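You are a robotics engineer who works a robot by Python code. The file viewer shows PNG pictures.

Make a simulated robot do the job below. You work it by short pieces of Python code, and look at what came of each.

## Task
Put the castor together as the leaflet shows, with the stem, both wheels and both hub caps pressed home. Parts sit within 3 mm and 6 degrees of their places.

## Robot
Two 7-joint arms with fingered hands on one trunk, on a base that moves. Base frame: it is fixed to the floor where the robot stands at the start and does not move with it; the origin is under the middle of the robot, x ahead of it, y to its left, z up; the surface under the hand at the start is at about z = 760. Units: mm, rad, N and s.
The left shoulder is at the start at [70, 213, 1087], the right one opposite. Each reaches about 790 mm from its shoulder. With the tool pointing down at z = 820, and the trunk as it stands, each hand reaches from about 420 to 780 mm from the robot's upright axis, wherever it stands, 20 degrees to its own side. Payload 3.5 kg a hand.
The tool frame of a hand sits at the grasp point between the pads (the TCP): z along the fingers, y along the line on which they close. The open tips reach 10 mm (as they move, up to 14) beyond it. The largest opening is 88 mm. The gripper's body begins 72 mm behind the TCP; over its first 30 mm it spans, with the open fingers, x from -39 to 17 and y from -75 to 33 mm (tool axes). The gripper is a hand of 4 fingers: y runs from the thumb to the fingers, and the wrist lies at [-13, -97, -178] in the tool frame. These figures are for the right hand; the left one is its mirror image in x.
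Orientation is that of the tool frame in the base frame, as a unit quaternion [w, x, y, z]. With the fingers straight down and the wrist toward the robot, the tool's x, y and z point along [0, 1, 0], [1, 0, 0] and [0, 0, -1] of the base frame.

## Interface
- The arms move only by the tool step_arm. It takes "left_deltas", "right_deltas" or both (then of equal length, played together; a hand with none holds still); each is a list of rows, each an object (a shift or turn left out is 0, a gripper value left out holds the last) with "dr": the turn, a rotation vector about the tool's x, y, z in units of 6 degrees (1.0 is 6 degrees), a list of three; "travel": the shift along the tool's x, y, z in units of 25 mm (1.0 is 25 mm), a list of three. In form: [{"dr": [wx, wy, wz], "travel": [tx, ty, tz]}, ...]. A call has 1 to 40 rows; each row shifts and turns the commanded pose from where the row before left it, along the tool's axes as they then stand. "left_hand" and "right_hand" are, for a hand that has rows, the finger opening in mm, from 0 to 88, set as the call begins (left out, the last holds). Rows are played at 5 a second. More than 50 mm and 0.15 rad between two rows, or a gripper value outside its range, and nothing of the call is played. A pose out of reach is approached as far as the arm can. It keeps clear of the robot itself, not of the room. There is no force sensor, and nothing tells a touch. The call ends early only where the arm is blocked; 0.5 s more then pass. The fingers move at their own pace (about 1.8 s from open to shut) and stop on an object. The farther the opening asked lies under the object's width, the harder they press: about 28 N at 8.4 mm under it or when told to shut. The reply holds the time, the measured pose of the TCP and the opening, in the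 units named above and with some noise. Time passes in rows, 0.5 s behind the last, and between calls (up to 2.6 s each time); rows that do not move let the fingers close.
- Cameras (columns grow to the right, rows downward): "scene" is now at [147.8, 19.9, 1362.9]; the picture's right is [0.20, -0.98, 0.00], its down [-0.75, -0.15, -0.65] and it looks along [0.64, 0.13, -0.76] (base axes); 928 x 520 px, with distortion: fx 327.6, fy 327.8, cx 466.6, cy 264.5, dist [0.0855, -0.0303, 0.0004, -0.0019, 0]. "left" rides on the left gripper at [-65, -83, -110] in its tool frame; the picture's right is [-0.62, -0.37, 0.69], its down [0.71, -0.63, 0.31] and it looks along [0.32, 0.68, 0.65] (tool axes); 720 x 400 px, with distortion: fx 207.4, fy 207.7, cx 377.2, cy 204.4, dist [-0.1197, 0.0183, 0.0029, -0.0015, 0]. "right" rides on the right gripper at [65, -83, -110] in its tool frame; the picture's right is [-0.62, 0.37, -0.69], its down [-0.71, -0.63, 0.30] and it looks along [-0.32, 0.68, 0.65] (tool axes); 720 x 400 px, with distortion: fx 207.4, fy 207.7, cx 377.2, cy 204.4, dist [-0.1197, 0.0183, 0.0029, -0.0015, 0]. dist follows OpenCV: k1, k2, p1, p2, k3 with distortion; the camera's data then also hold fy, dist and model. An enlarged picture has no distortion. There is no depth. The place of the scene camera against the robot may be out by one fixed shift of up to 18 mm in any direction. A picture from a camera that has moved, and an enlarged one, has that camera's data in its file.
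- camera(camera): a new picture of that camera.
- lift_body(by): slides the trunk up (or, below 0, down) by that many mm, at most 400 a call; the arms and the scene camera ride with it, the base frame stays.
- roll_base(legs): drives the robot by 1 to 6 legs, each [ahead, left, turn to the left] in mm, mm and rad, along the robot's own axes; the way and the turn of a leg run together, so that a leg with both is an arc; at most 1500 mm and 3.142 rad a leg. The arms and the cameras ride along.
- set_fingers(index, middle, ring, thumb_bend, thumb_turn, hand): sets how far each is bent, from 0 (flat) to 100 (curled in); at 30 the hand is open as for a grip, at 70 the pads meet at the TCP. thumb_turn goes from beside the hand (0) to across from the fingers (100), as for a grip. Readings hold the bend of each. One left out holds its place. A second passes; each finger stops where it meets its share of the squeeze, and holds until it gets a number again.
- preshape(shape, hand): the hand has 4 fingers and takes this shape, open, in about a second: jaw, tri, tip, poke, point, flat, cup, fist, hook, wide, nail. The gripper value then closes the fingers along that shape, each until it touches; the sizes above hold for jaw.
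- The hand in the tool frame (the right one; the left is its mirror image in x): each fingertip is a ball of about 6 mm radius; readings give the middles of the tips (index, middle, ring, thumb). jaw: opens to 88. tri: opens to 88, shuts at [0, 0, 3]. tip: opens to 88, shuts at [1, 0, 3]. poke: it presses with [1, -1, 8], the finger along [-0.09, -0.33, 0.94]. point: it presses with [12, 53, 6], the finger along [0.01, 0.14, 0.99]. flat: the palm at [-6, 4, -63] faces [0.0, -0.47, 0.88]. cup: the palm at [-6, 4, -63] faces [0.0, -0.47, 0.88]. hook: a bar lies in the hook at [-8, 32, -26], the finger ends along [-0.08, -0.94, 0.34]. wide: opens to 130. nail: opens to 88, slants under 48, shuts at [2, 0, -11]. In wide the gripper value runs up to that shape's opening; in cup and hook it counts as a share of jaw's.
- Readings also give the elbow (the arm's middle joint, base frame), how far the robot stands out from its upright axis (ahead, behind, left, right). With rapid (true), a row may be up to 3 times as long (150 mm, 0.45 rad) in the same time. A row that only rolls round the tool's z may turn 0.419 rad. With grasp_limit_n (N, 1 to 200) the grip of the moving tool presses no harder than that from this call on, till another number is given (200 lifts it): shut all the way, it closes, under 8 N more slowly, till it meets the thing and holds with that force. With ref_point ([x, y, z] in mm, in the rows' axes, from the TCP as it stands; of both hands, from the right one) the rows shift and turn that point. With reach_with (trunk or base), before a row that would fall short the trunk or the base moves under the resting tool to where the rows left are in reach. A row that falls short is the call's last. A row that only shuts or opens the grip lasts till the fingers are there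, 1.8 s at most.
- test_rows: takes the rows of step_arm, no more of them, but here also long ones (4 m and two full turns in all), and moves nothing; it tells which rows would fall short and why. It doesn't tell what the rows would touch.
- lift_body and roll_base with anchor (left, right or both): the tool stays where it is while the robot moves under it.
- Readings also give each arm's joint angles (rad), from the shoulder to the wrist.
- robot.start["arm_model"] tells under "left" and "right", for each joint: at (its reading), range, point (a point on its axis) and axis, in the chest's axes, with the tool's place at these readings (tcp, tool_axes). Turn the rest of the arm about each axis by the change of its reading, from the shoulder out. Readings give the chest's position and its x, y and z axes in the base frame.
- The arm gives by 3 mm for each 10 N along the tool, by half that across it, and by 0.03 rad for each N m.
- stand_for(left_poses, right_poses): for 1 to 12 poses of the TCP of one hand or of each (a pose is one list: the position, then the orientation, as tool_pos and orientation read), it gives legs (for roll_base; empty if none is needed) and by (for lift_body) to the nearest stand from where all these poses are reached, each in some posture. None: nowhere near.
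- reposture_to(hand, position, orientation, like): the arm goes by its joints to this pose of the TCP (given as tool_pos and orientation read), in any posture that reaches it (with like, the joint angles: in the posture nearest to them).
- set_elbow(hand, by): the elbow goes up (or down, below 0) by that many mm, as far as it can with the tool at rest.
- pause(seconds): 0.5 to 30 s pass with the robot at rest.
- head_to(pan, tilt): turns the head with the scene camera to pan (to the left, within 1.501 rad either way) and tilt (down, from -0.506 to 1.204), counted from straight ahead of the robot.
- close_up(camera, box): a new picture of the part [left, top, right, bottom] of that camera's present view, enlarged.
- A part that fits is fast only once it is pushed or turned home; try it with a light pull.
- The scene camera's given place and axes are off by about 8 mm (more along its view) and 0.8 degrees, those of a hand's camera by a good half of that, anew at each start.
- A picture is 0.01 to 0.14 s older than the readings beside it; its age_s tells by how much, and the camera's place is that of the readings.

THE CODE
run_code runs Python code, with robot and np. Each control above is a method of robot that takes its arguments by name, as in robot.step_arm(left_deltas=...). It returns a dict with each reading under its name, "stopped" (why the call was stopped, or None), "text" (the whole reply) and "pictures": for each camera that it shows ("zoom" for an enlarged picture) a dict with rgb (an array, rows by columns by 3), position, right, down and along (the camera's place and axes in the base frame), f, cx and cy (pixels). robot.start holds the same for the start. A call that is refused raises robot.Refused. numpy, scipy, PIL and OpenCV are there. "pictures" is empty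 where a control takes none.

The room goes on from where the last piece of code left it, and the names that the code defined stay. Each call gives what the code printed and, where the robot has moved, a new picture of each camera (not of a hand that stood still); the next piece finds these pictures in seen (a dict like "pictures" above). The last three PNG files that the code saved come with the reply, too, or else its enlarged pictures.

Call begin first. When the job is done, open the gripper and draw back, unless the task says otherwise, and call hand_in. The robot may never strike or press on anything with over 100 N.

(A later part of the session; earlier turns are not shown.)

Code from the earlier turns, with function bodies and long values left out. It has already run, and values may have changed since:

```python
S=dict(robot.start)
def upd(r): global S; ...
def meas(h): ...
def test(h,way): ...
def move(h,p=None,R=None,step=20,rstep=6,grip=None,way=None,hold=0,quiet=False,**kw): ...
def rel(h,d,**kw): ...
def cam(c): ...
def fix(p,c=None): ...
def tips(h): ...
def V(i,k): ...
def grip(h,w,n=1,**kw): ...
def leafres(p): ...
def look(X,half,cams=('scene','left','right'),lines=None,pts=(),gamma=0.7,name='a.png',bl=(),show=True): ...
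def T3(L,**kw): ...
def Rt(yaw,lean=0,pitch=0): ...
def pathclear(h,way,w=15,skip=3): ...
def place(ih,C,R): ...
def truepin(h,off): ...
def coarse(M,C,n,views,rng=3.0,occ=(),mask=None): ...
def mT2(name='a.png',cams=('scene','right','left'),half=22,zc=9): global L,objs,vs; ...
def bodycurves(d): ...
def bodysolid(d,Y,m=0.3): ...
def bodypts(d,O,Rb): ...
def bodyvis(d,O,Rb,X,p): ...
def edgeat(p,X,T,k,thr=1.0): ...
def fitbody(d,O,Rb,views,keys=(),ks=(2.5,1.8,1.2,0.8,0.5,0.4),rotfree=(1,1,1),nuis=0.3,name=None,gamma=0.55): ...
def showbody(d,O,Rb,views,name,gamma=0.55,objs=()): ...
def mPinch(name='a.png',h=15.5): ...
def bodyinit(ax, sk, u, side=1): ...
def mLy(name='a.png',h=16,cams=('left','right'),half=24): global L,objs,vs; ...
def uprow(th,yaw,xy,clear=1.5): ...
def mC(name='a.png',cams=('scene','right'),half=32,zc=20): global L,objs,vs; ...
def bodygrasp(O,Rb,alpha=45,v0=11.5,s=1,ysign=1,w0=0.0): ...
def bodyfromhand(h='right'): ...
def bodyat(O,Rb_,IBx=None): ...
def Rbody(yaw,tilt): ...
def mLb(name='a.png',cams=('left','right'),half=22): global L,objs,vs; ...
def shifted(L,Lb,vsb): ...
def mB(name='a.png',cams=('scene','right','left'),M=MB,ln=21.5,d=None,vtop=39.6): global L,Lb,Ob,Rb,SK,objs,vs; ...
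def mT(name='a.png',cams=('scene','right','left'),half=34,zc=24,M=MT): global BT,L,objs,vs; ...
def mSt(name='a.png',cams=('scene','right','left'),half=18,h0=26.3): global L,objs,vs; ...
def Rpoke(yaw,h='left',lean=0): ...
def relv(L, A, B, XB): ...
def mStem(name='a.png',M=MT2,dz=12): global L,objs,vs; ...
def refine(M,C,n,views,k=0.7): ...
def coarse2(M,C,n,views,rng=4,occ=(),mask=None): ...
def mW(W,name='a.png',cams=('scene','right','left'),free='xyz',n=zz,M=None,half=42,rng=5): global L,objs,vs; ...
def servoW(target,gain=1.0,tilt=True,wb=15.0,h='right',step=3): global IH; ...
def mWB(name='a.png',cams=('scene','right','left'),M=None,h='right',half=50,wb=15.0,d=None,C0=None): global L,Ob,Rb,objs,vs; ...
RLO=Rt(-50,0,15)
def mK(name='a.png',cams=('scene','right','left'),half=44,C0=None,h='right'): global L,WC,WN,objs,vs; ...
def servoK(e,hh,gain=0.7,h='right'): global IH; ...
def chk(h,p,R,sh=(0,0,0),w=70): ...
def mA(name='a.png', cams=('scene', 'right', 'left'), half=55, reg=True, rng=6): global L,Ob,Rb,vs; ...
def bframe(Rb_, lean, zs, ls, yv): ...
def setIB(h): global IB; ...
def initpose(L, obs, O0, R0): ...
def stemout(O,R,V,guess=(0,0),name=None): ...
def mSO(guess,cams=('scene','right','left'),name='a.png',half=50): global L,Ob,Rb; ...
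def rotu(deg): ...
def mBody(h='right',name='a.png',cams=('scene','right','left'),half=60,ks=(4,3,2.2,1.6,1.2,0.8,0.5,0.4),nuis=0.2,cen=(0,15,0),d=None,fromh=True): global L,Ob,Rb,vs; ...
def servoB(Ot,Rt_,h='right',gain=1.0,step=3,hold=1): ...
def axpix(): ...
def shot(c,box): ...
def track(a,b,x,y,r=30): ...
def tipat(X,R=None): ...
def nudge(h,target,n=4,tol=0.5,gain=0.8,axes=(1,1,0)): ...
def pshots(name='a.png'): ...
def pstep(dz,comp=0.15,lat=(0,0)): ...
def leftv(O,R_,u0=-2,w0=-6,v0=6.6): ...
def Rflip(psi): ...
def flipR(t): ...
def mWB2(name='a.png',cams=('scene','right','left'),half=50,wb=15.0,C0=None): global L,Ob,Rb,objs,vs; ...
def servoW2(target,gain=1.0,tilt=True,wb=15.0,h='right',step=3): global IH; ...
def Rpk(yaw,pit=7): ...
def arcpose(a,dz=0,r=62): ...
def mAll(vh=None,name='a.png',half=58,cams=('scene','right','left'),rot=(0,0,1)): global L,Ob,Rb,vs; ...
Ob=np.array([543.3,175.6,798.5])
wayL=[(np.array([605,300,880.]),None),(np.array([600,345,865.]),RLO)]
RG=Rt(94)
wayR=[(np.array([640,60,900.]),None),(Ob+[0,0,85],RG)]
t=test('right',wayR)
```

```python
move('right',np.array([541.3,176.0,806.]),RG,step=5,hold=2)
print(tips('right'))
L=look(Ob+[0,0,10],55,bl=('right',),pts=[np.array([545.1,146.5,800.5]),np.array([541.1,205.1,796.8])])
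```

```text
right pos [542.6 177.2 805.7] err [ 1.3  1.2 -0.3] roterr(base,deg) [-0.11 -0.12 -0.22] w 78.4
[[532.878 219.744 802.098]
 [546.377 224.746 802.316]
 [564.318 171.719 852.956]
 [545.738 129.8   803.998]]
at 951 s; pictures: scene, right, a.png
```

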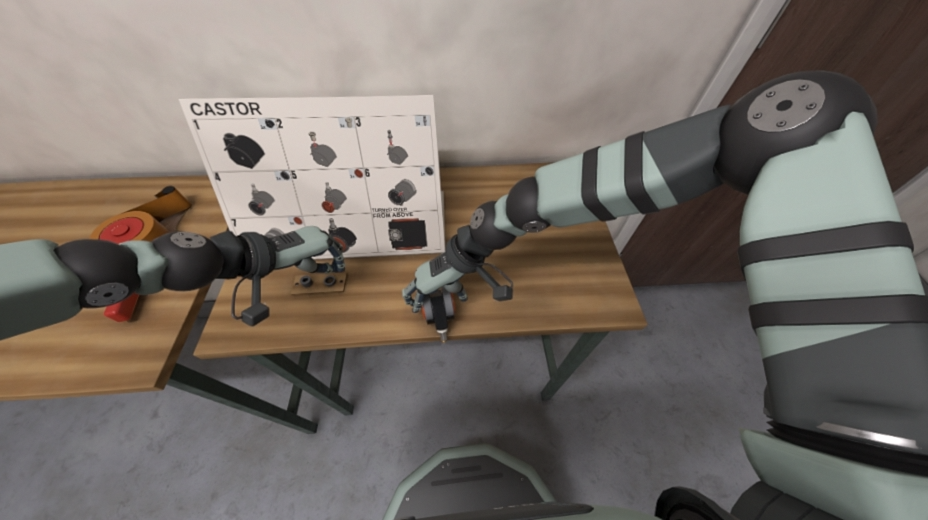

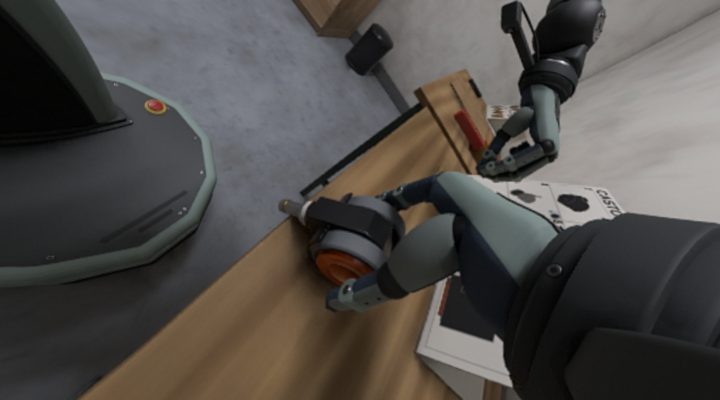

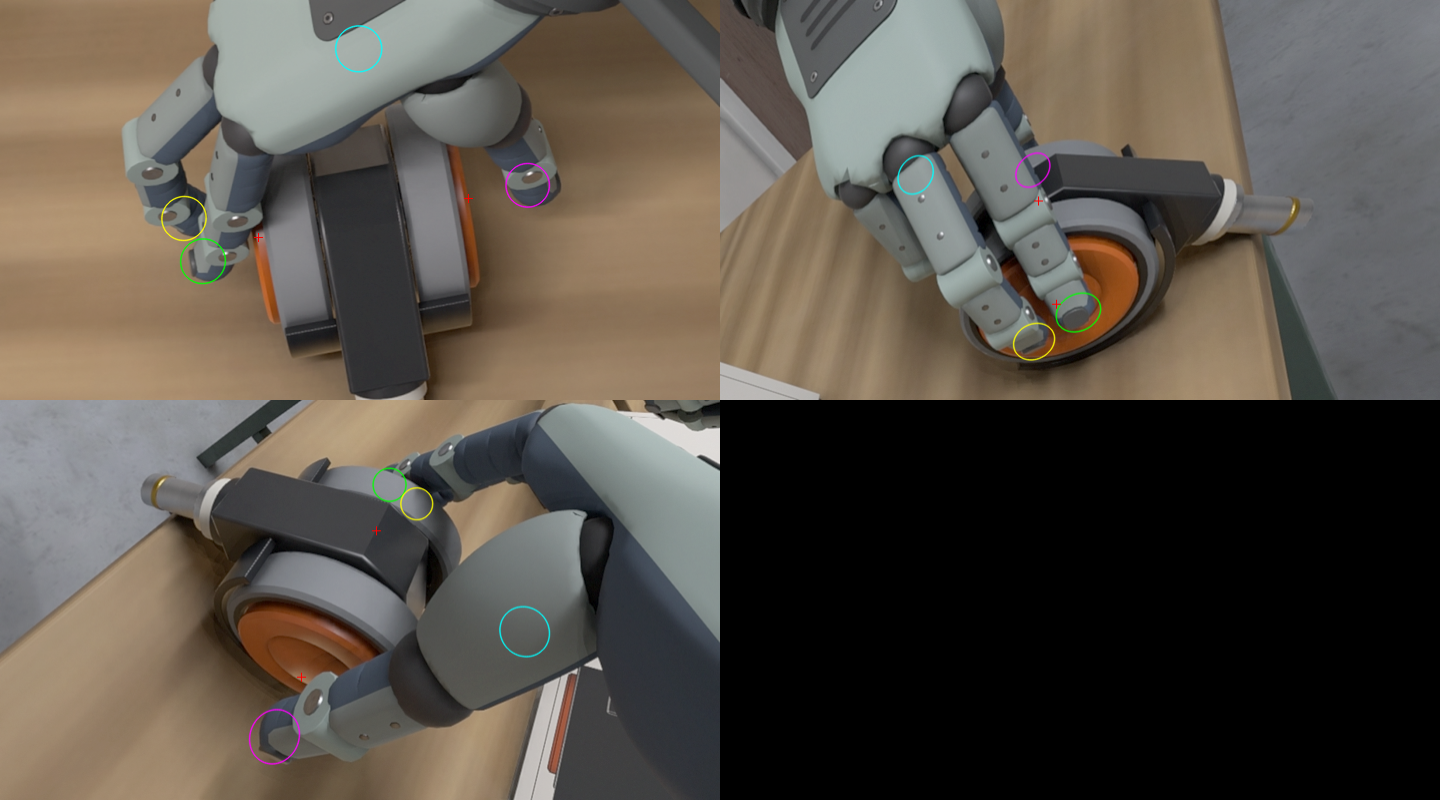

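```python
move('right',np.array([542.5,175.5,805.]),RG,step=5,hold=1)
grip('right',66,3,grasp_limit_n=6)
print(tips('right'))
grip('right',0,8,grasp_limit_n=6)
print(tips('right'),meas('right')[0])
L=look(Ob+[0,0,10],55,bl=('right',),pts=[np.array([545.1,146.5,800.5]),np.array([541.1,205.1,796.8])])
```

```text
right pos [542.6 175.4 804.7] err [ 0.1 -0.1 -0.3] roterr(base,deg) [-0.11 -0.12 -0.22] w 78.4
right w 67.3 [[7.7, 40.3, 2.8], [-6.0, 39.8, 3.6], [-21.4, -7.0, -47.2], [-0.4, -41.7, 2.1]] [40.0, 39.0, 95.0, 39.0, 99.0]
[[532.263 214.898 801.502]
 [545.968 215.302 800.729]
 [564.318 169.719 851.656]
 [545.755 133.613 802.387]]
right w 53.5 [[7.0, 32.7, 2.8], [-8.0, 32.5, 3.6], [-20.7, -2.9, -54.5], [0.3, -34.2, 3.0]] [45.0, 45.0, 100.0, 46.0, 99.0]
[[533.363 207.161 801.519]
 [548.345 207.95  800.748]
 [563.234 173.578 858.946]
 [544.464 140.849 801.47 ]] [542.5 175.  804.4]
at 961 s; pictures: scene, right, a.png
```

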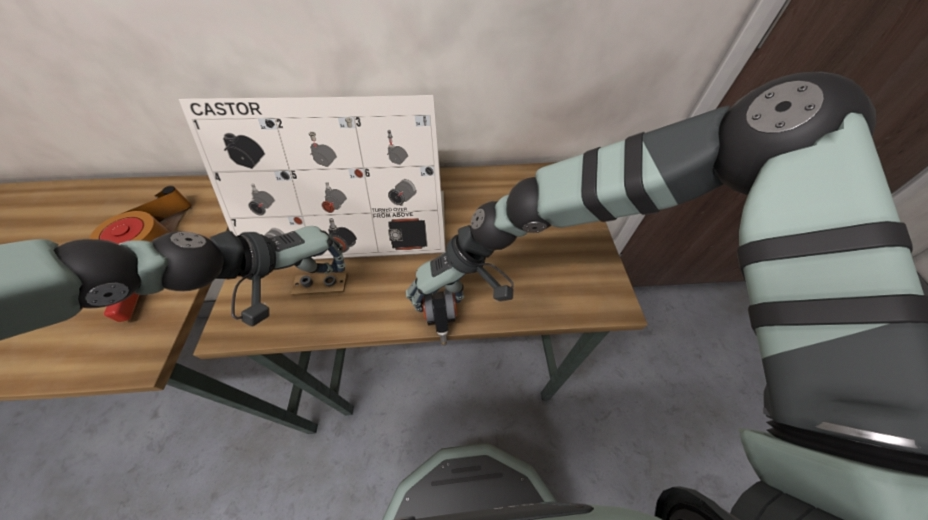

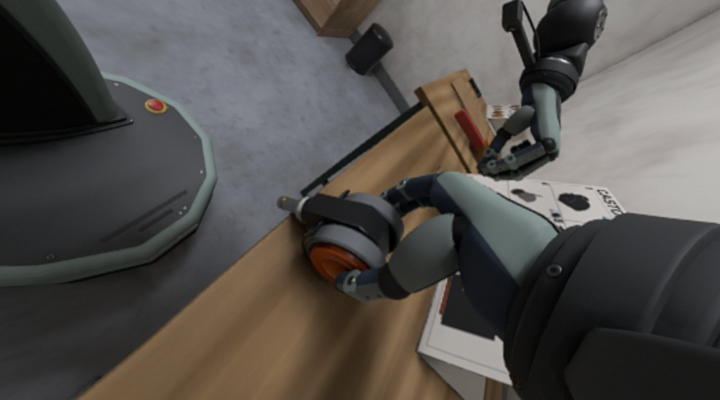

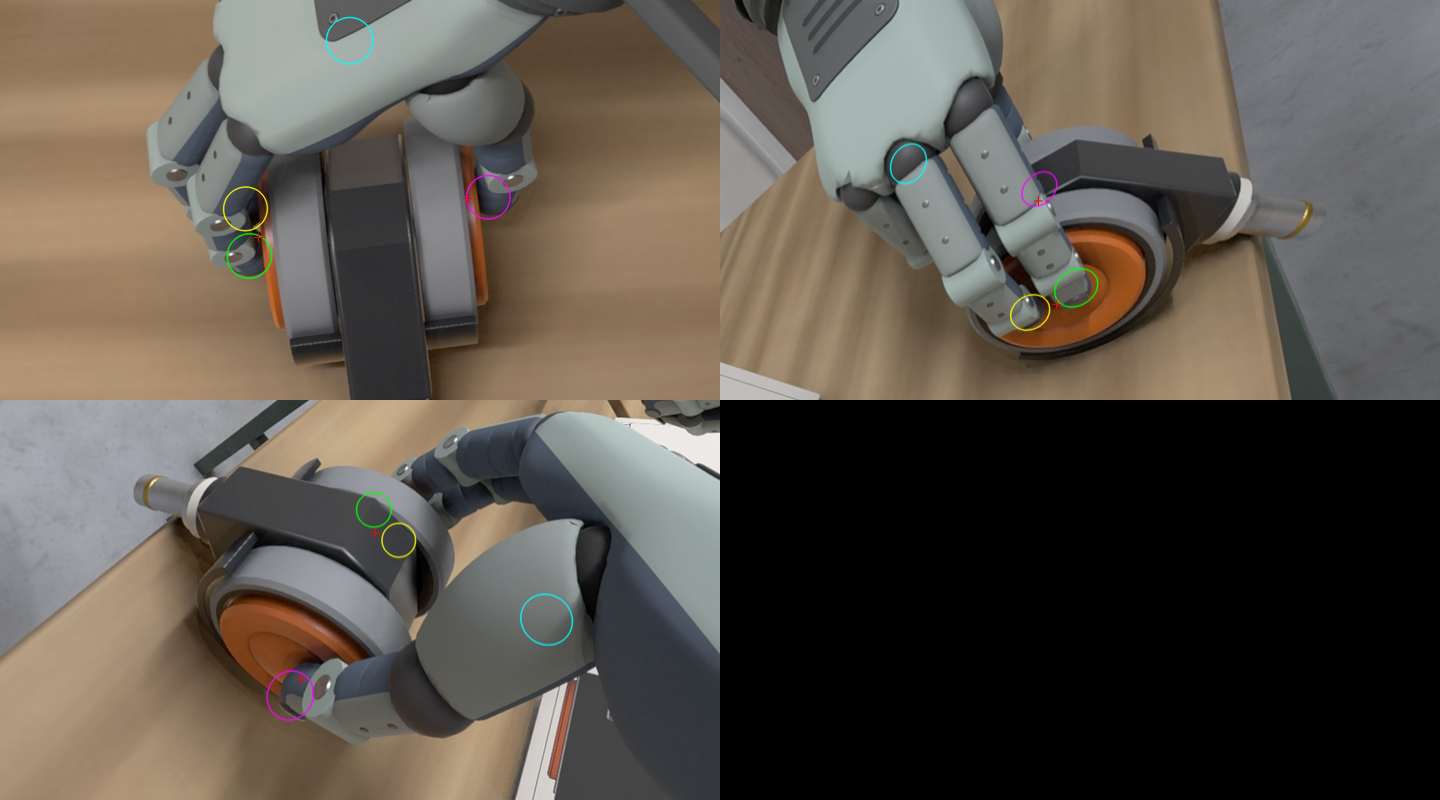

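```python
rel('right',(5,0,3),step=2)
rel('right',(20,0,0.5),step=3,hold=1)
print(tips('right'))
L=look(Ob+[15,0,5],65,bl=('right',))
```

```text
right pos [548.7 175.3 803.9] err [ 1.2 -0.2 -4.1] roterr(base,deg) [-0.11 -0.12 -0.22] w 53.5
right pos [569.3 176.  806.3] err [ 1.8  0.5 -2.2] roterr(base,deg) [-0.11 -0.12 -0.22] w 53.7
[[558.978 207.883 803.917]
 [574.099 209.585 803.645]
 [590.034 174.578 860.846]
 [571.264 141.849 803.37 ]]
at 967 s; pictures: scene, right, a.png
```

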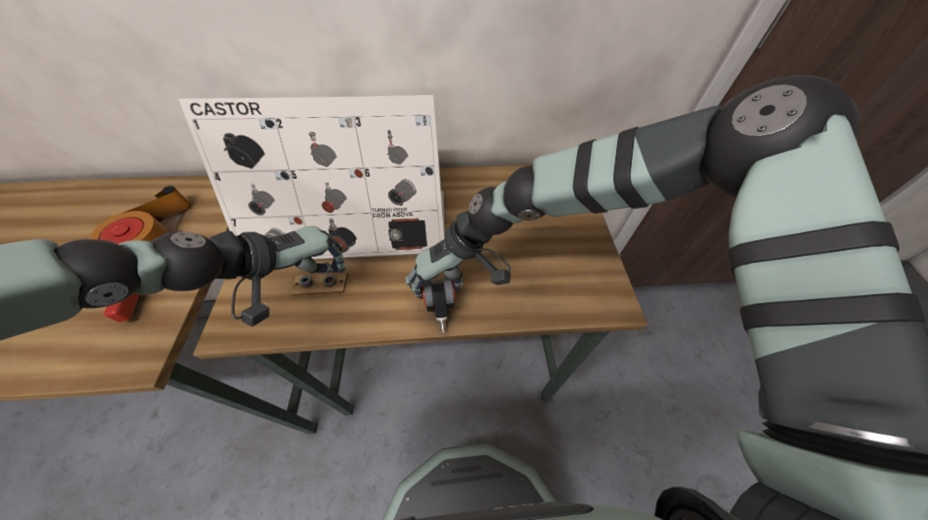

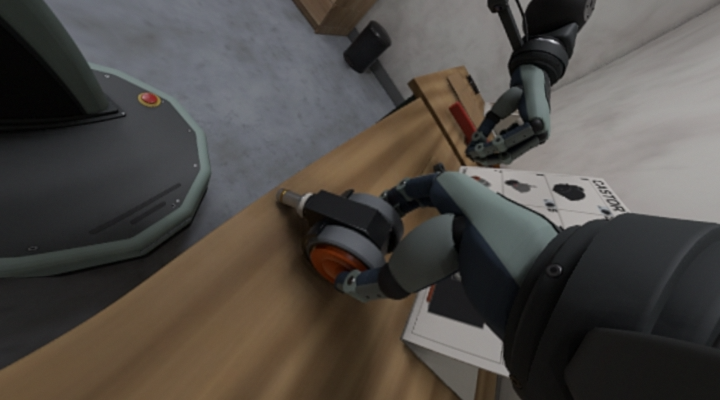

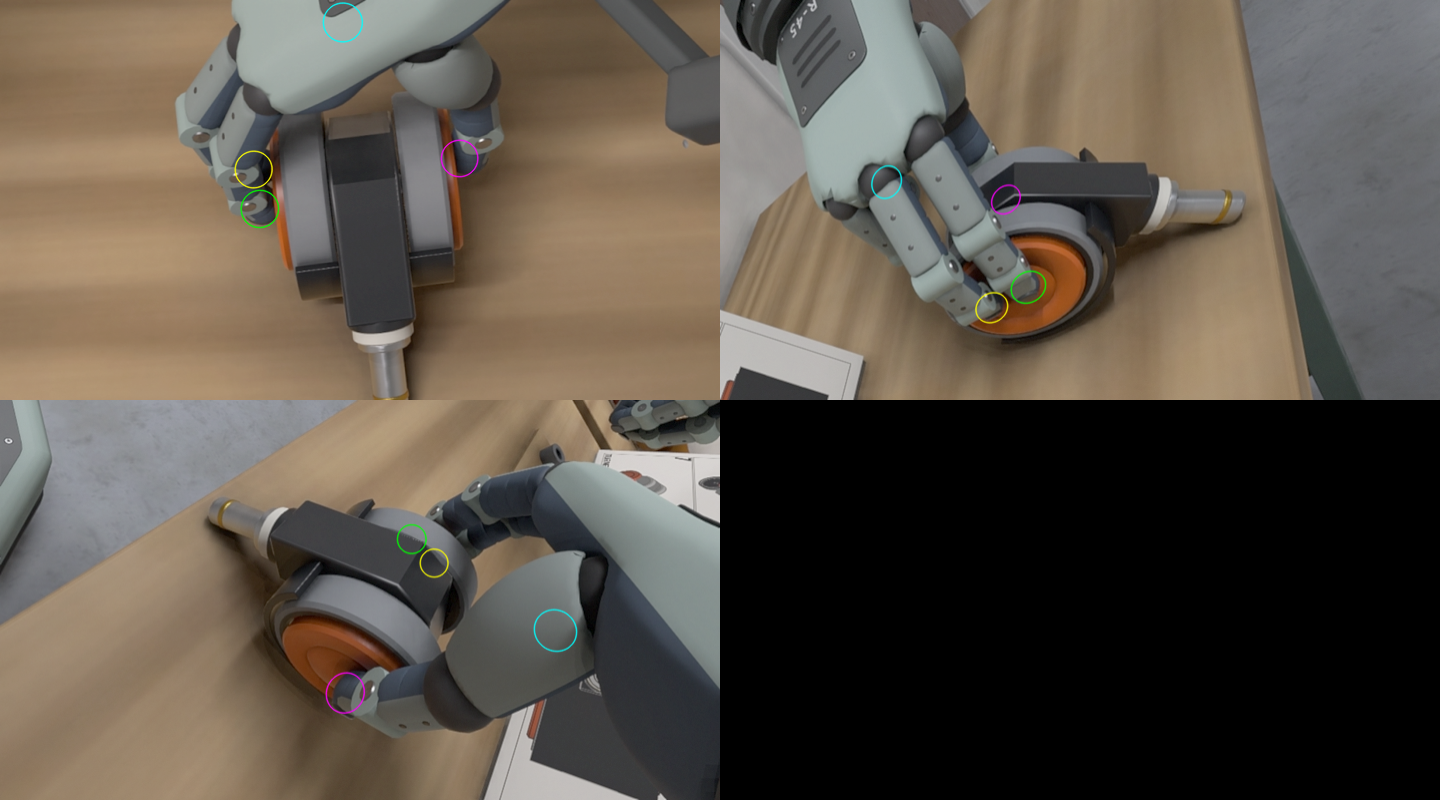

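```python
rel('right',(50,0,1),step=4,hold=1)
print(tips('right'))
p,_=meas('right')
rel('right',(0,0,803.6-p[2]),step=1.5,hold=2)
L=look(Ob+[65,0,5],65,bl=('right',))
```

```text
right pos [618.4 175.3 808.6] err [ 0.9 -0.2 -0.9] roterr(base,deg) [-0.11 -0.12 -0.22] w 53.3
[[609.036 207.848 806.218]
 [623.199 208.885 805.945]
 [639.134 173.878 863.146]
 [620.364 141.149 805.67 ]]
right pos [620.2 174.3 804.3] err [ 2.7 -1.2 -0.2] roterr(base,deg) [-0.11 -0.12 -0.22] w 53.3
at 974 s; pictures: scene, right, a.png
```

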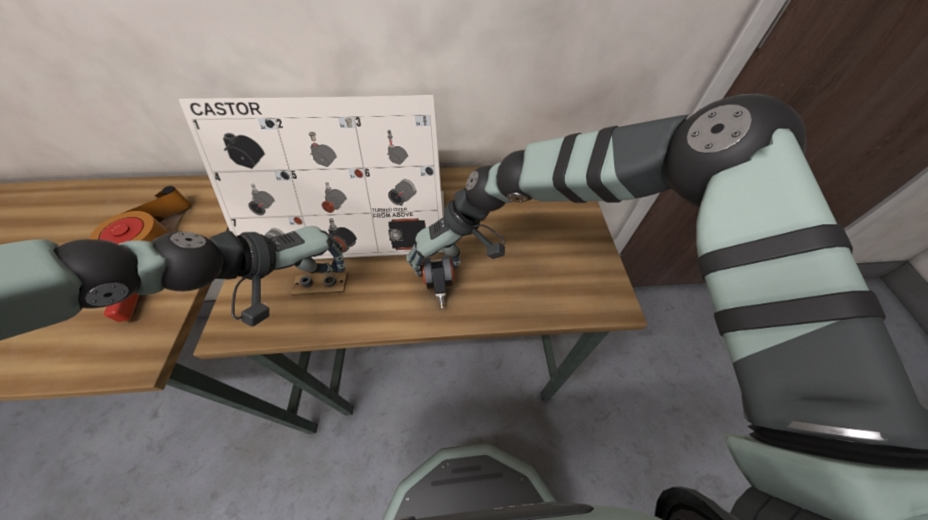

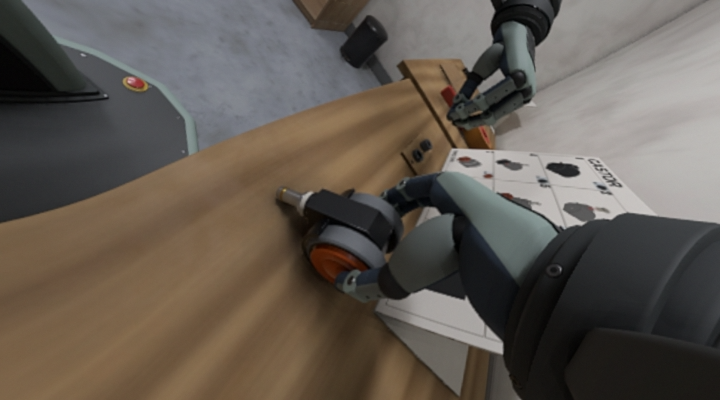

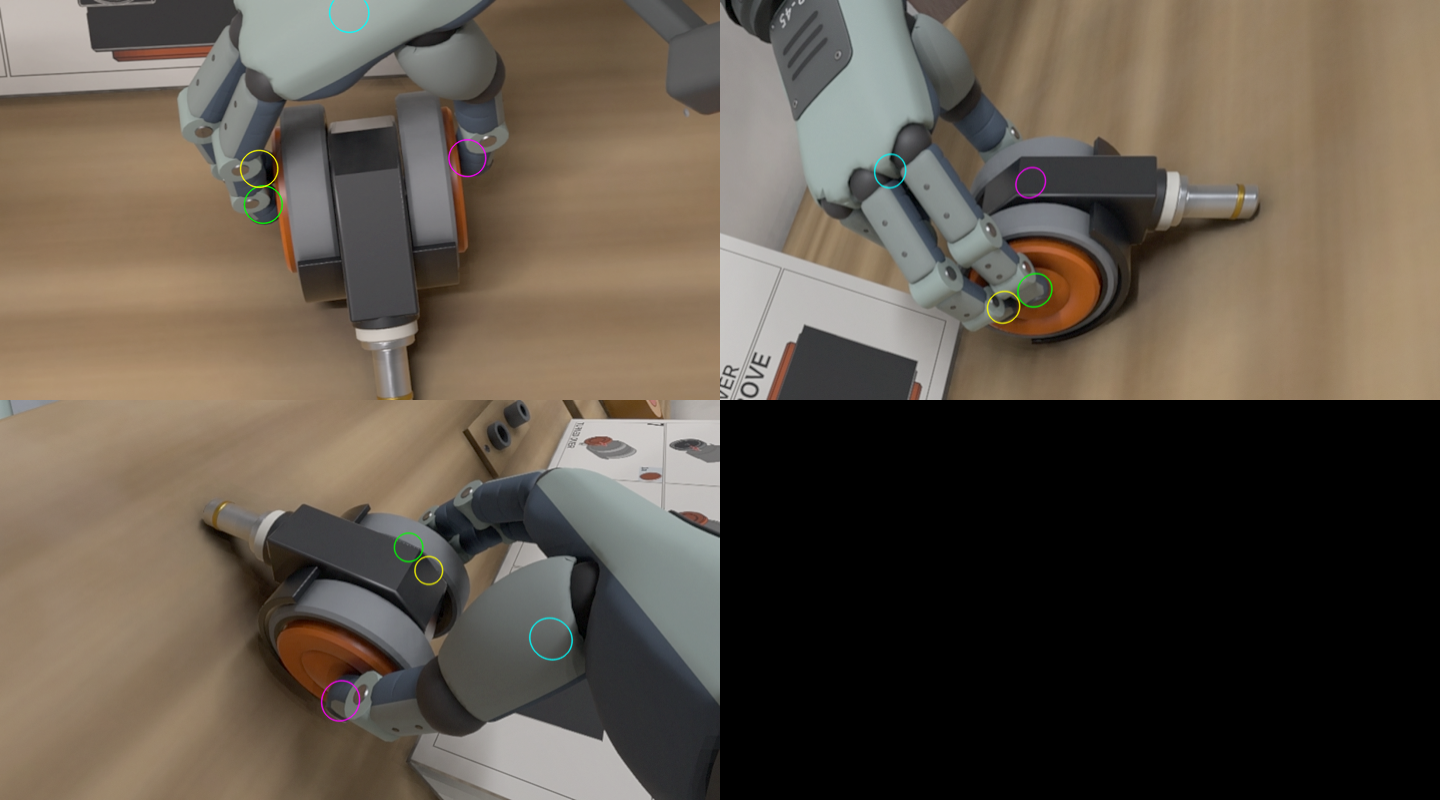

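```python
rel('right',(0,0,-1.5),step=1,hold=2)
grip('right',62,4)
grip('right',80,4)
print(tips('right'))
L=look(Ob+[65,0,5],65,bl=('right',))
```

```text
right pos [620.1 174.5 802.9] err [ 2.6 -1.  -0.1] roterr(base,deg) [-0.11 -0.23 -0.22] w 53.7
right w 61.3 [[6.7, 37.1, 2.9], [-7.1, 36.5, 3.1], [-21.0, -6.6, -47.2], [-0.1, -38.1, 1.8]] [41.0, 42.0, 95.0, 42.0, 99.0]
right w 80.0 [[7.4, 46.3, 3.3], [-6.8, 46.1, 3.0], [-21.0, -6.6, -47.2], [0.0, -46.5, 1.4]] [34.0, 34.0, 95.0, 33.0, 98.0]
[[609.168 220.404 799.19 ]
 [623.349 221.142 799.518]
 [640.892 169.592 849.854]
 [622.672 128.299 801.296]]
at 981 s; pictures: scene, right, a.png
```

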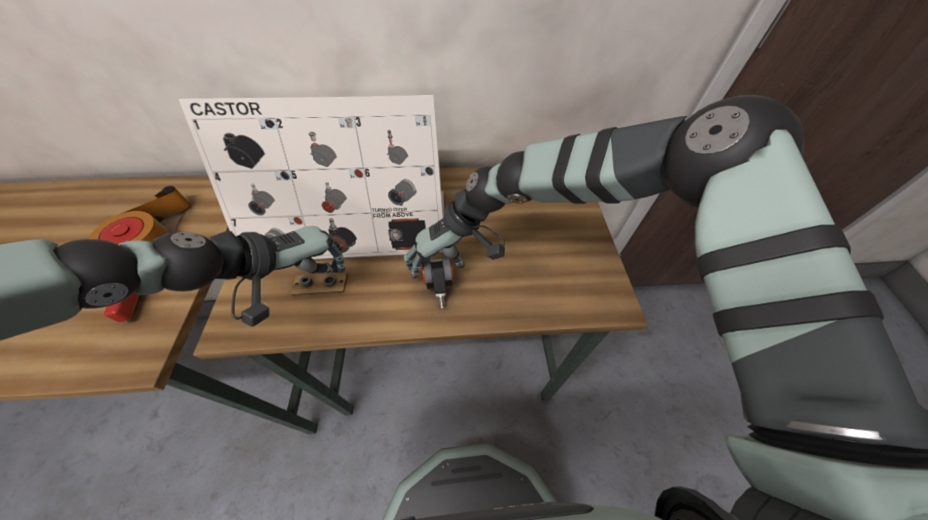

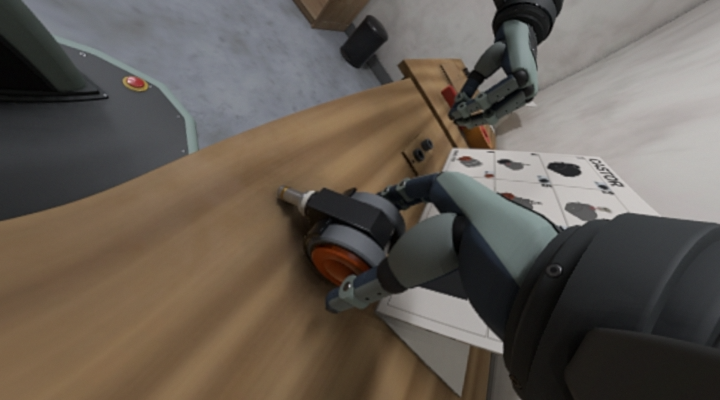

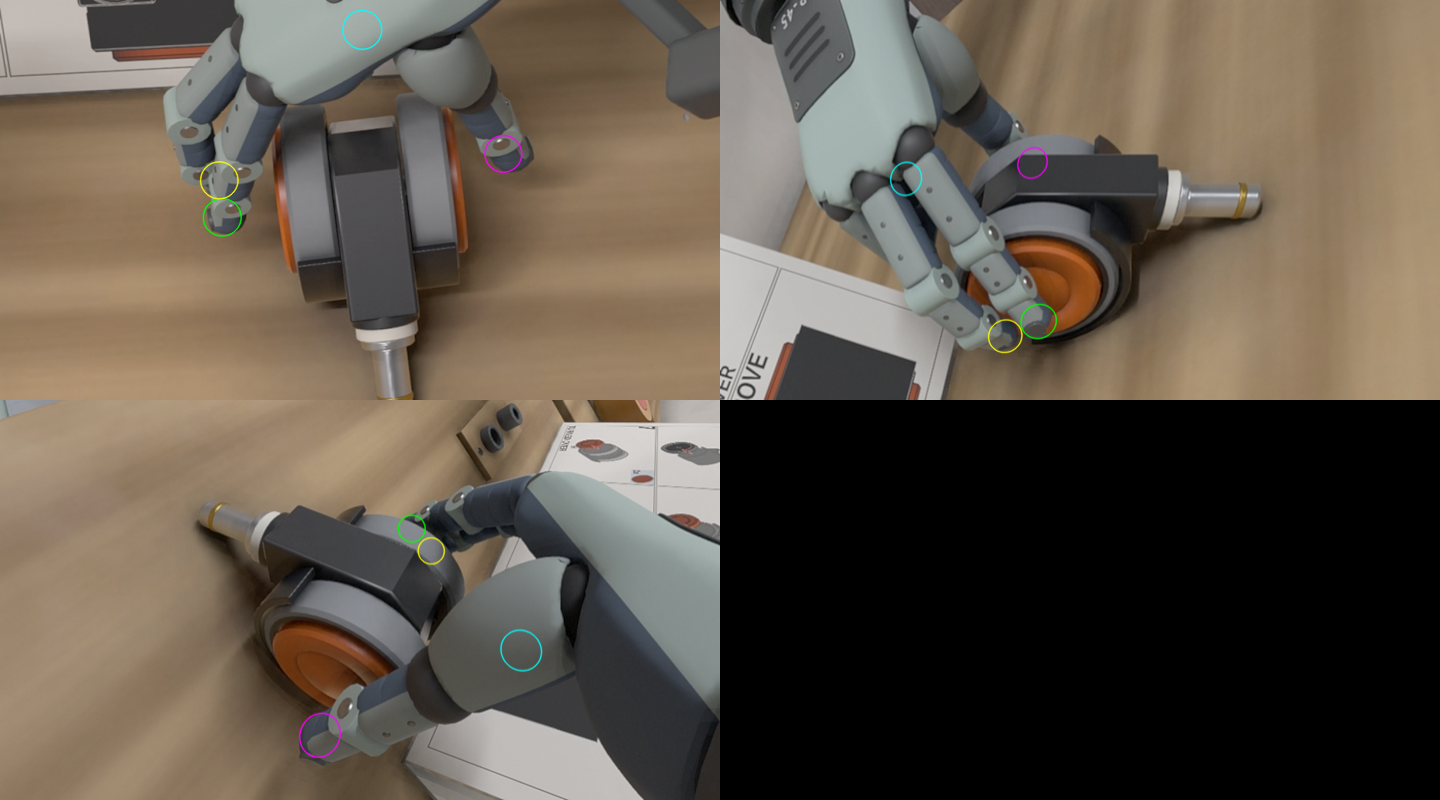

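```python
rel('right',(-2,0,25),step=6)
rel('right',(-15,0,55),step=12)
wayR=[(np.array([590,60,900.]),None)]
t=test('right',wayR);print(t[:60],pathclear('right',wayR,w=80))
if t.startswith('every'): move('right',way=wayR,step=20,hold=2)
Oc=np.array([605,174,795.])
L=look(Oc,60)
z=robot.close_up(camera='scene',box=[175,85,455,270])['pictures']['zoom']
from PIL import Image
Image.fromarray(np.asarray(z['rgb'])).save('b.png')
```

```text
right pos [617.3 176.1 827.3] err [ 1.8  0.6 -0.7] roterr(base,deg) [-0.11 -0.12 -0.22] w 80.0
right pos [601.5 175.6 884. ] err [1.  0.1 1. ] roterr(base,deg) [-0.11 -0.12 -0.22] w 80.0
every row is in reach
right fingertips at the last pose, as  [[135.0, 122.0]]
right pos [590.9  60.  898.6] err [ 0.9  0.  -1.4] roterr(base,deg) [-0.11 -0.12 -0.22] w 80.0
at 985 s; pictures: scene, right, a.png, b.png
```

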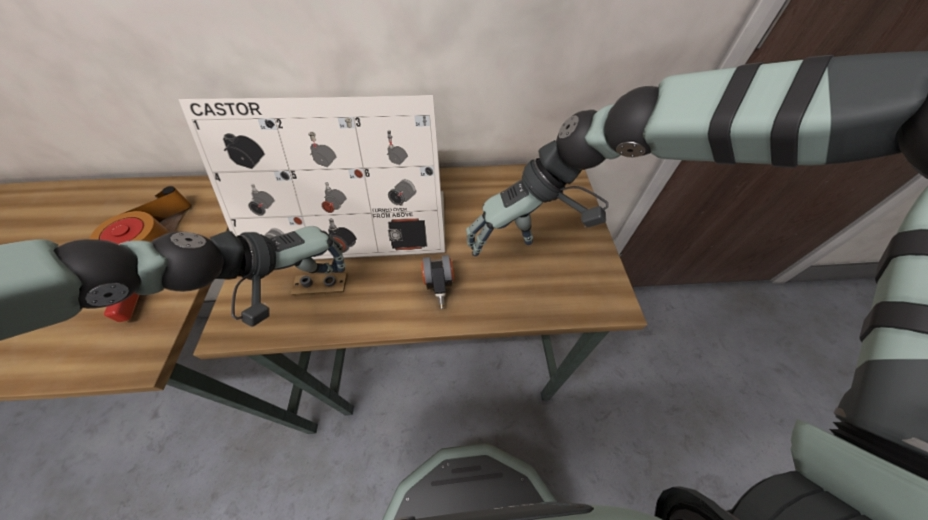

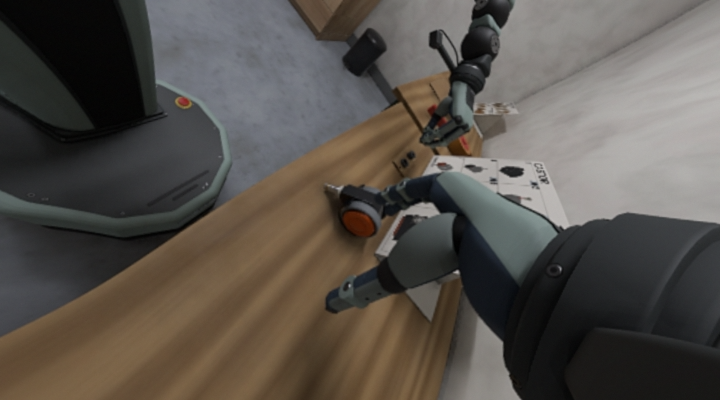

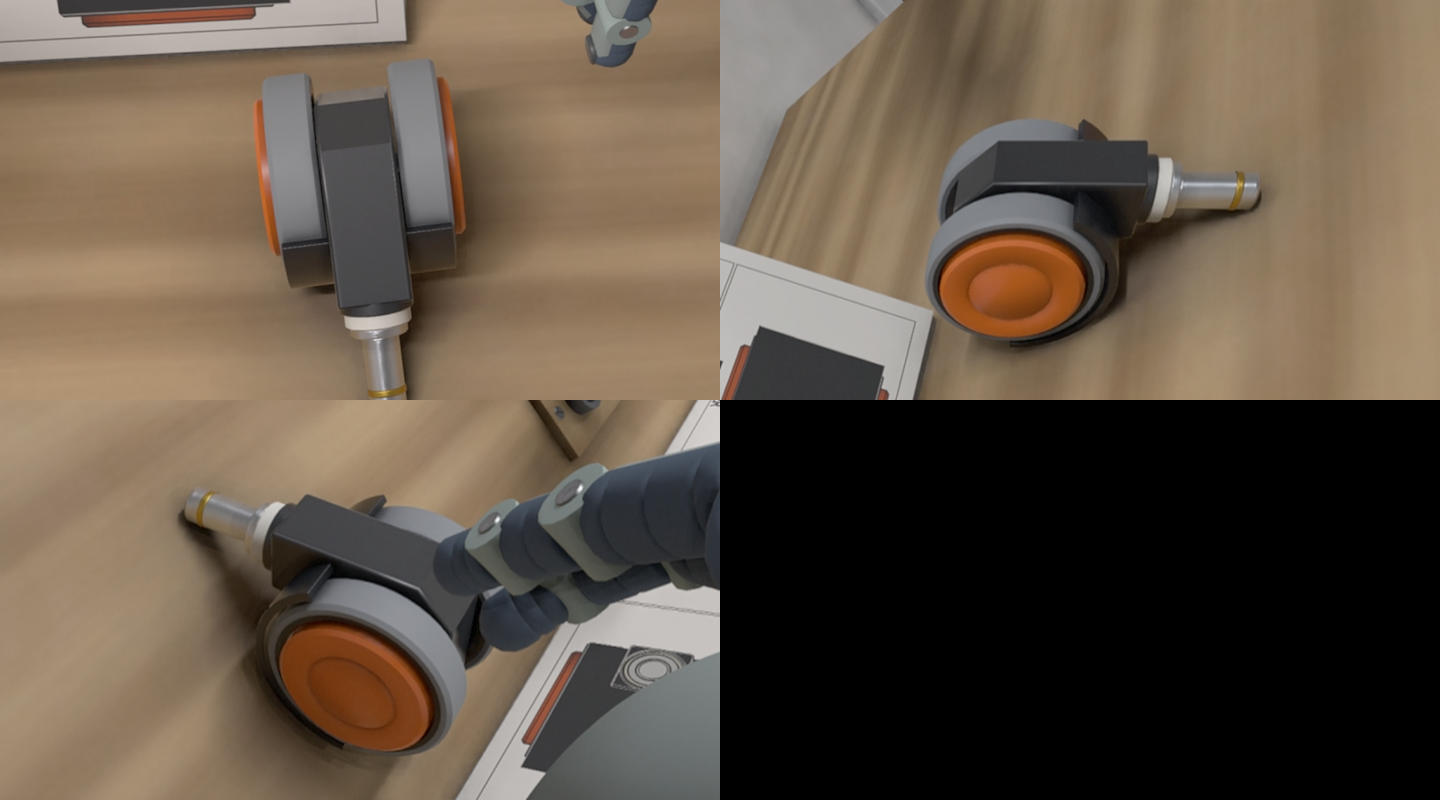

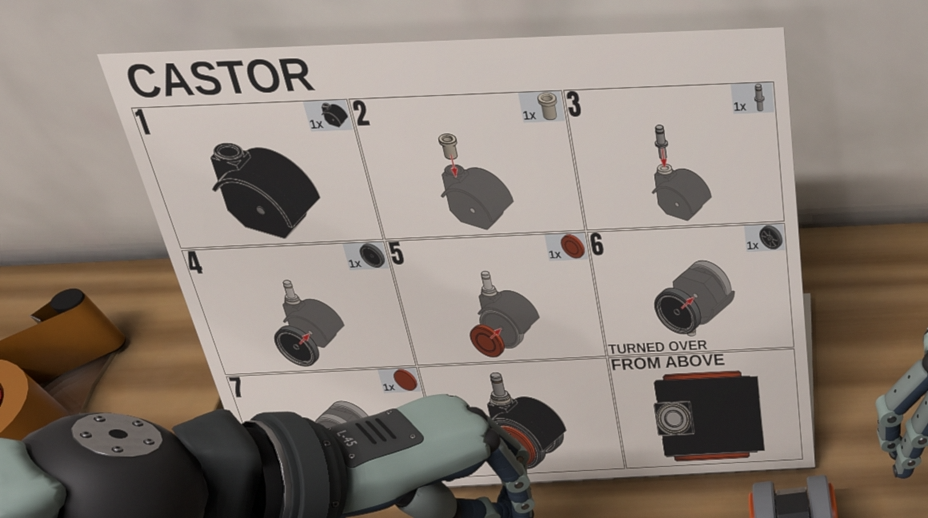

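```python
wayL=[(np.array([570,370,915.]),None)]
t=test('left',wayL);print(t[:60],pathclear('left',wayL,w=80))
if t.startswith('every'): move('left',way=wayL,step=20,hold=1)
grip('left',80,3)
wayR=[(np.array([590,25,885.]),None)]
t=test('right',wayR);print(t[:60],pathclear('right',wayR,w=80))
if t.startswith('every'): move('right',way=wayR,step=20,hold=2)
Oc=np.array([598,173,792.])
L=look(Oc,68)
try: print('leaf',leafres(fix(cam('scene'),'scene')))
except Exception as e: print(e)
```

```text
every row is in reach
left fingertips at the last pose, as n [[102.0, 99.0]]
left pos [569.4 372.2 912.7] err [-0.6  2.2 -2.3] roterr(base,deg) [ 0.08  0.35 -0.05] w 0.3
left w 81.2 [[-6.9, 45.7, 4.2], [7.5, 45.9, 3.3], [21.4, -5.9, -45.9], [-0.8, -47.0, 2.6]] [33.0, 34.0, 95.0, 33.0, 98.0]
every row is in reach
right fingertips at the last pose, as  [[137.0, 126.0]]
right pos [588.7  24.7 885.7] err [-1.3 -0.3  0.7] roterr(base,deg) [-0.11 -0.12 -0.22] w 80.0
leaf (array([-0.313, -0.58 , -0.585]), 87)
at 989 s; pictures: scene, right, left, a.png
```

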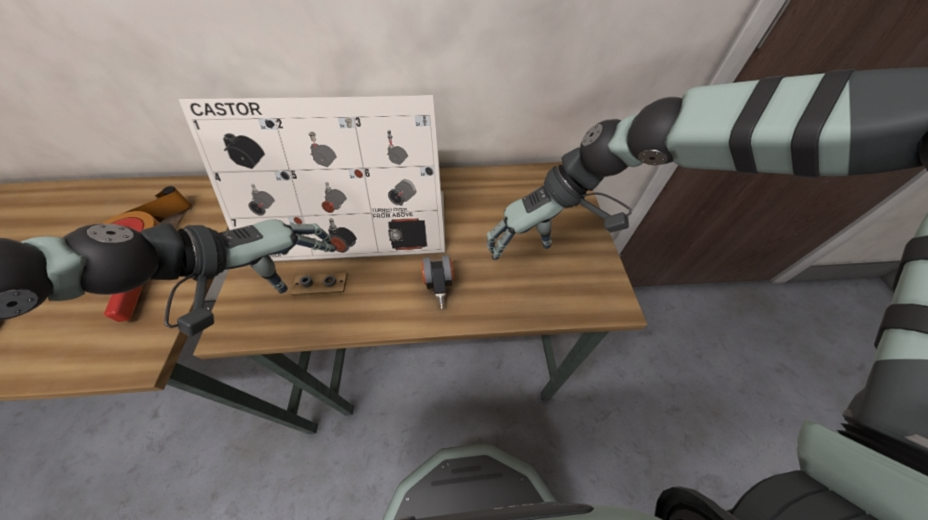

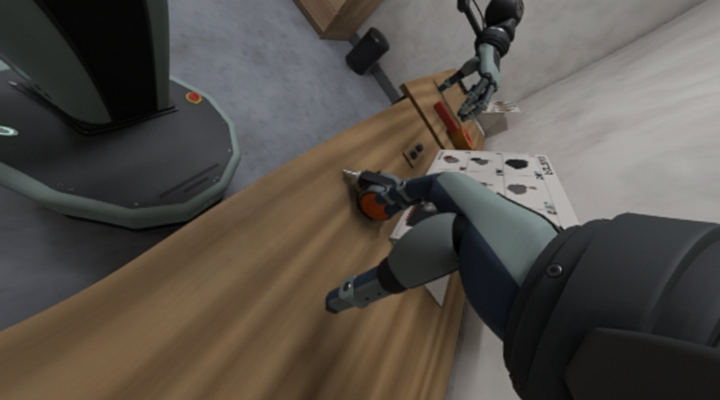

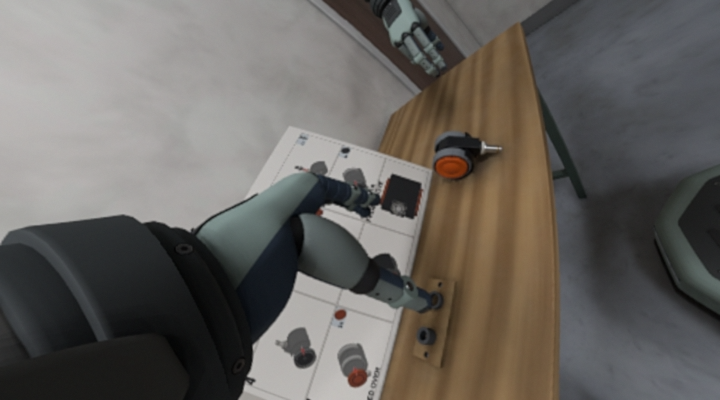

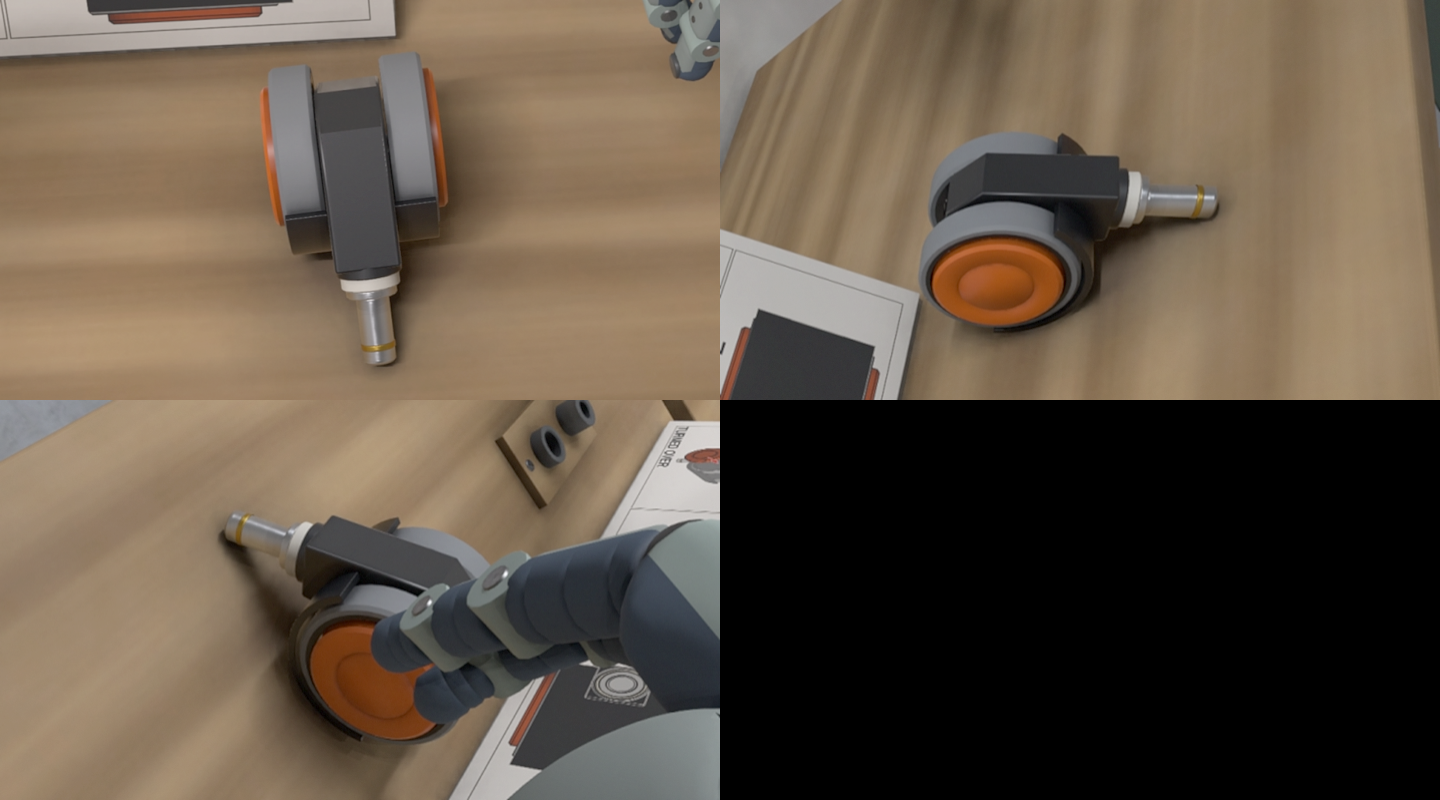

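```python
st=T3(L,scene=(379,358),left=(494,202),right=(229,126))
cl=T3(L,scene=(268,157),left=(277,285))
cr=T3(L,scene=(439,137),right=(369,283))
print('cap to cap',np.linalg.norm(cl-cr),'axle mid->stem top',np.linalg.norm(st-(cl+cr)/2),'model',np.hypot(20.7,69.5))
z0=robot.close_up(camera='scene',box=[385,245,495,315])['pictures']['zoom']
for h,p in (('left',[530,400,960.]),('right',[540,-40,960.])):
    way=[(np.array(p),None)]
    t=test(h,way);print(h,t[:60],pathclear(h,way,w=80))
    if t.startswith('every'): move(h,way=way,step=20,hold=1)
upd(robot.pause(seconds=5))
z1=robot.close_up(camera='scene',box=[385,245,495,315])['pictures']['zoom']
a=np.asarray(z0['rgb']);b=np.asarray(z1['rgb'])
Image.fromarray(np.hstack([a,b])).save('a.png')
print(z0['position'],z1['position'],S['left_gripper_width'],S['right_gripper_width'])
```

```text
[514.9   217.742 911.791] [ 62.5  143.02  84.53]
[552.928 271.921 975.676] [96.3 96.3]
[532.628 139.452 897.605] [15.64 15.64]
cap to cap 155.09786288254261 axle mid->stem top 39.24270937692855 model 72.51717038053815
left every row is in reach
left fingertips at the last pose, as n [[152.0, 152.0]]
left pos [530.4 400.7 959.2] err [ 0.4  0.7 -0.8] roterr(base,deg) [-0.22  0.13  0.09] w 81.2
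right every row is in reach
right fingertips at the last pose, as  [[137.0, 126.0]]
right pos [540.3 -41.7 959.1] err [ 0.3 -1.7 -0.9] roterr(base,deg) [-0.11 -0.12 -0.22] w 80.0
[ 256.1  144.2 1351.3] [ 255.3  143.7 1351.2] 81.2 80.0
at 997 s; pictures: scene, right, left, a.png
```

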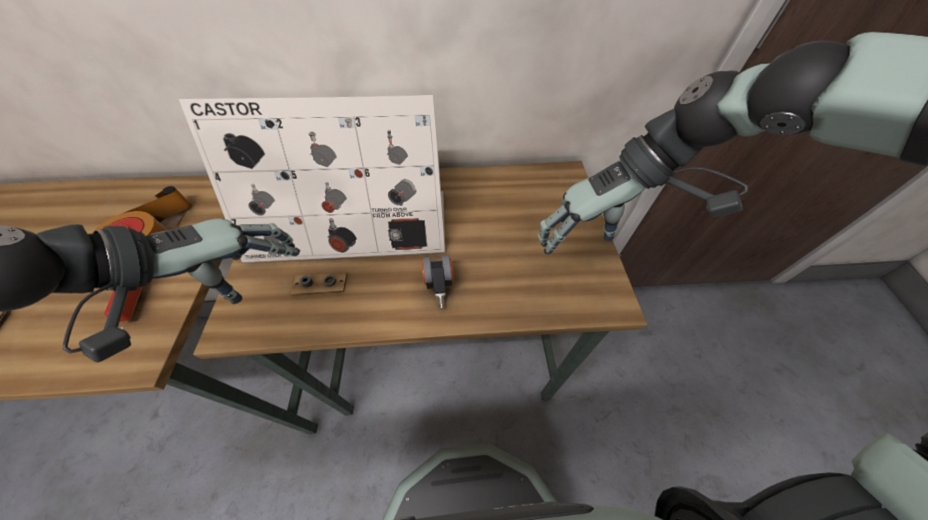

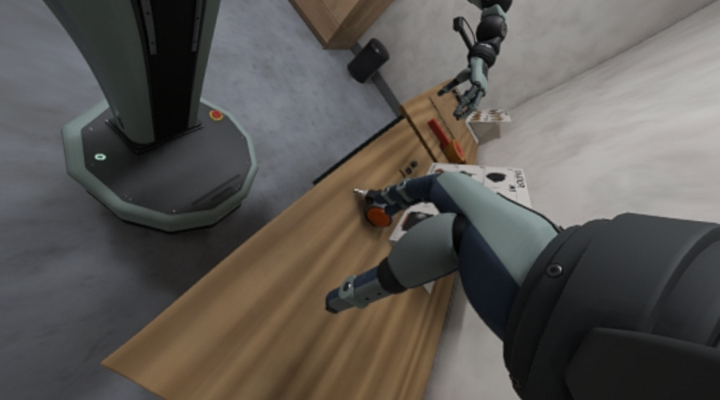

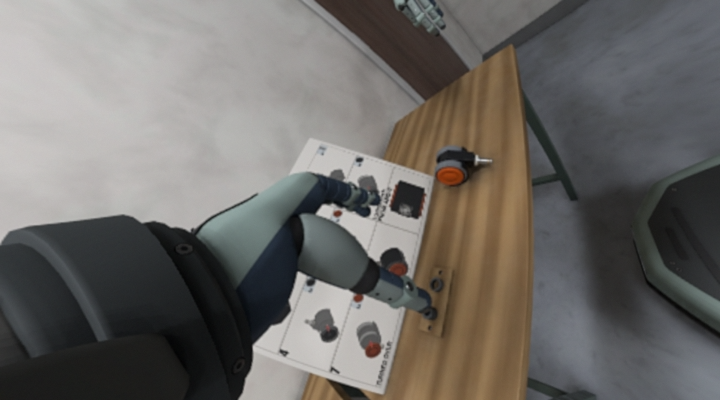

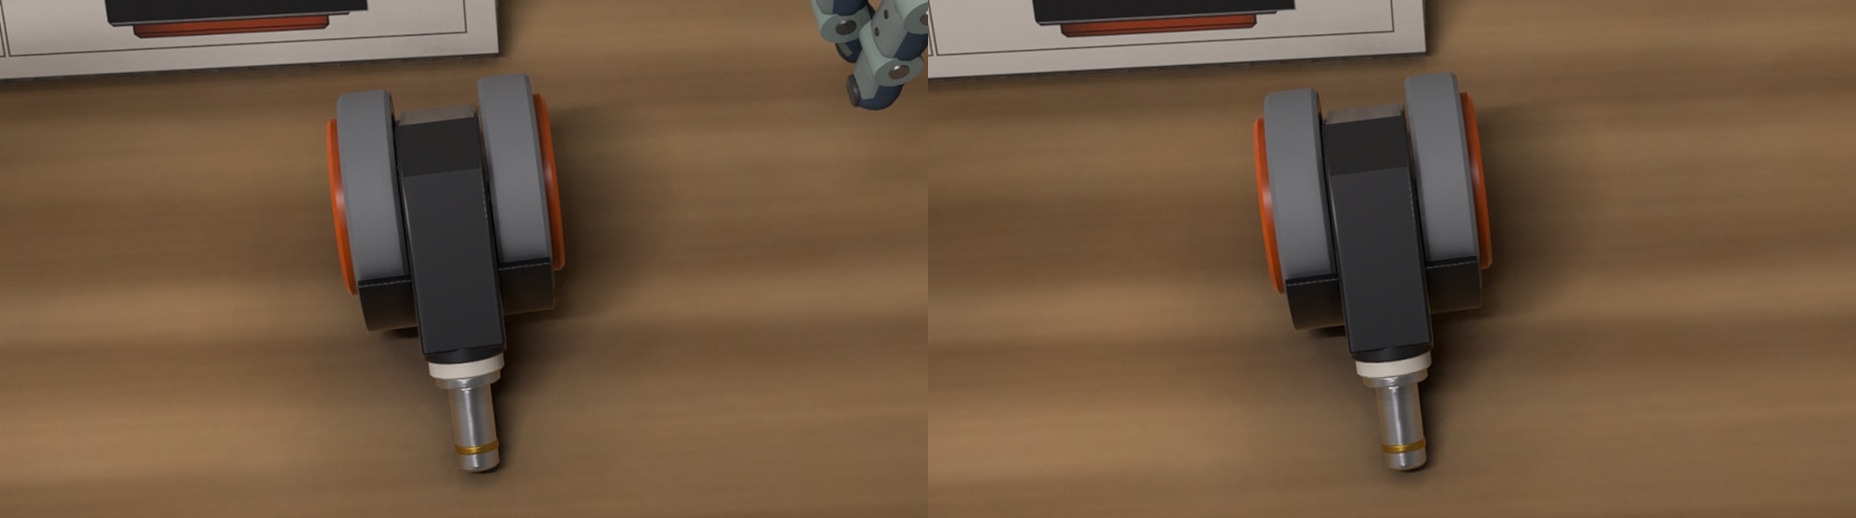

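```python
st=T3(L,scene=(379,358),left=(494+720,202),right=(229,126+400))
cl=T3(L,scene=(268,157),left=(277+720,285))
cr=T3(L,scene=(439,137),right=(369,283+400))
print('cap to cap',np.linalg.norm(cl-cr),'axle mid->stem top',np.linalg.norm(st-(cl+cr)/2),'model',np.hypot(20.7,69.5))
```

```text
[550.395 171.016 765.796] [0.92 1.17 0.87]
[614.764 202.007 796.141] [0.46 0.46]
[615.556 143.595 799.127] [0.25 0.25]
cap to cap 58.49407030244123 axle mid->stem top 72.18980682389217 model 72.51717038053815
at 997 s; pictures: none, as the robot has not moved
```

Request:
hand_in()

```text
Handed in.
```

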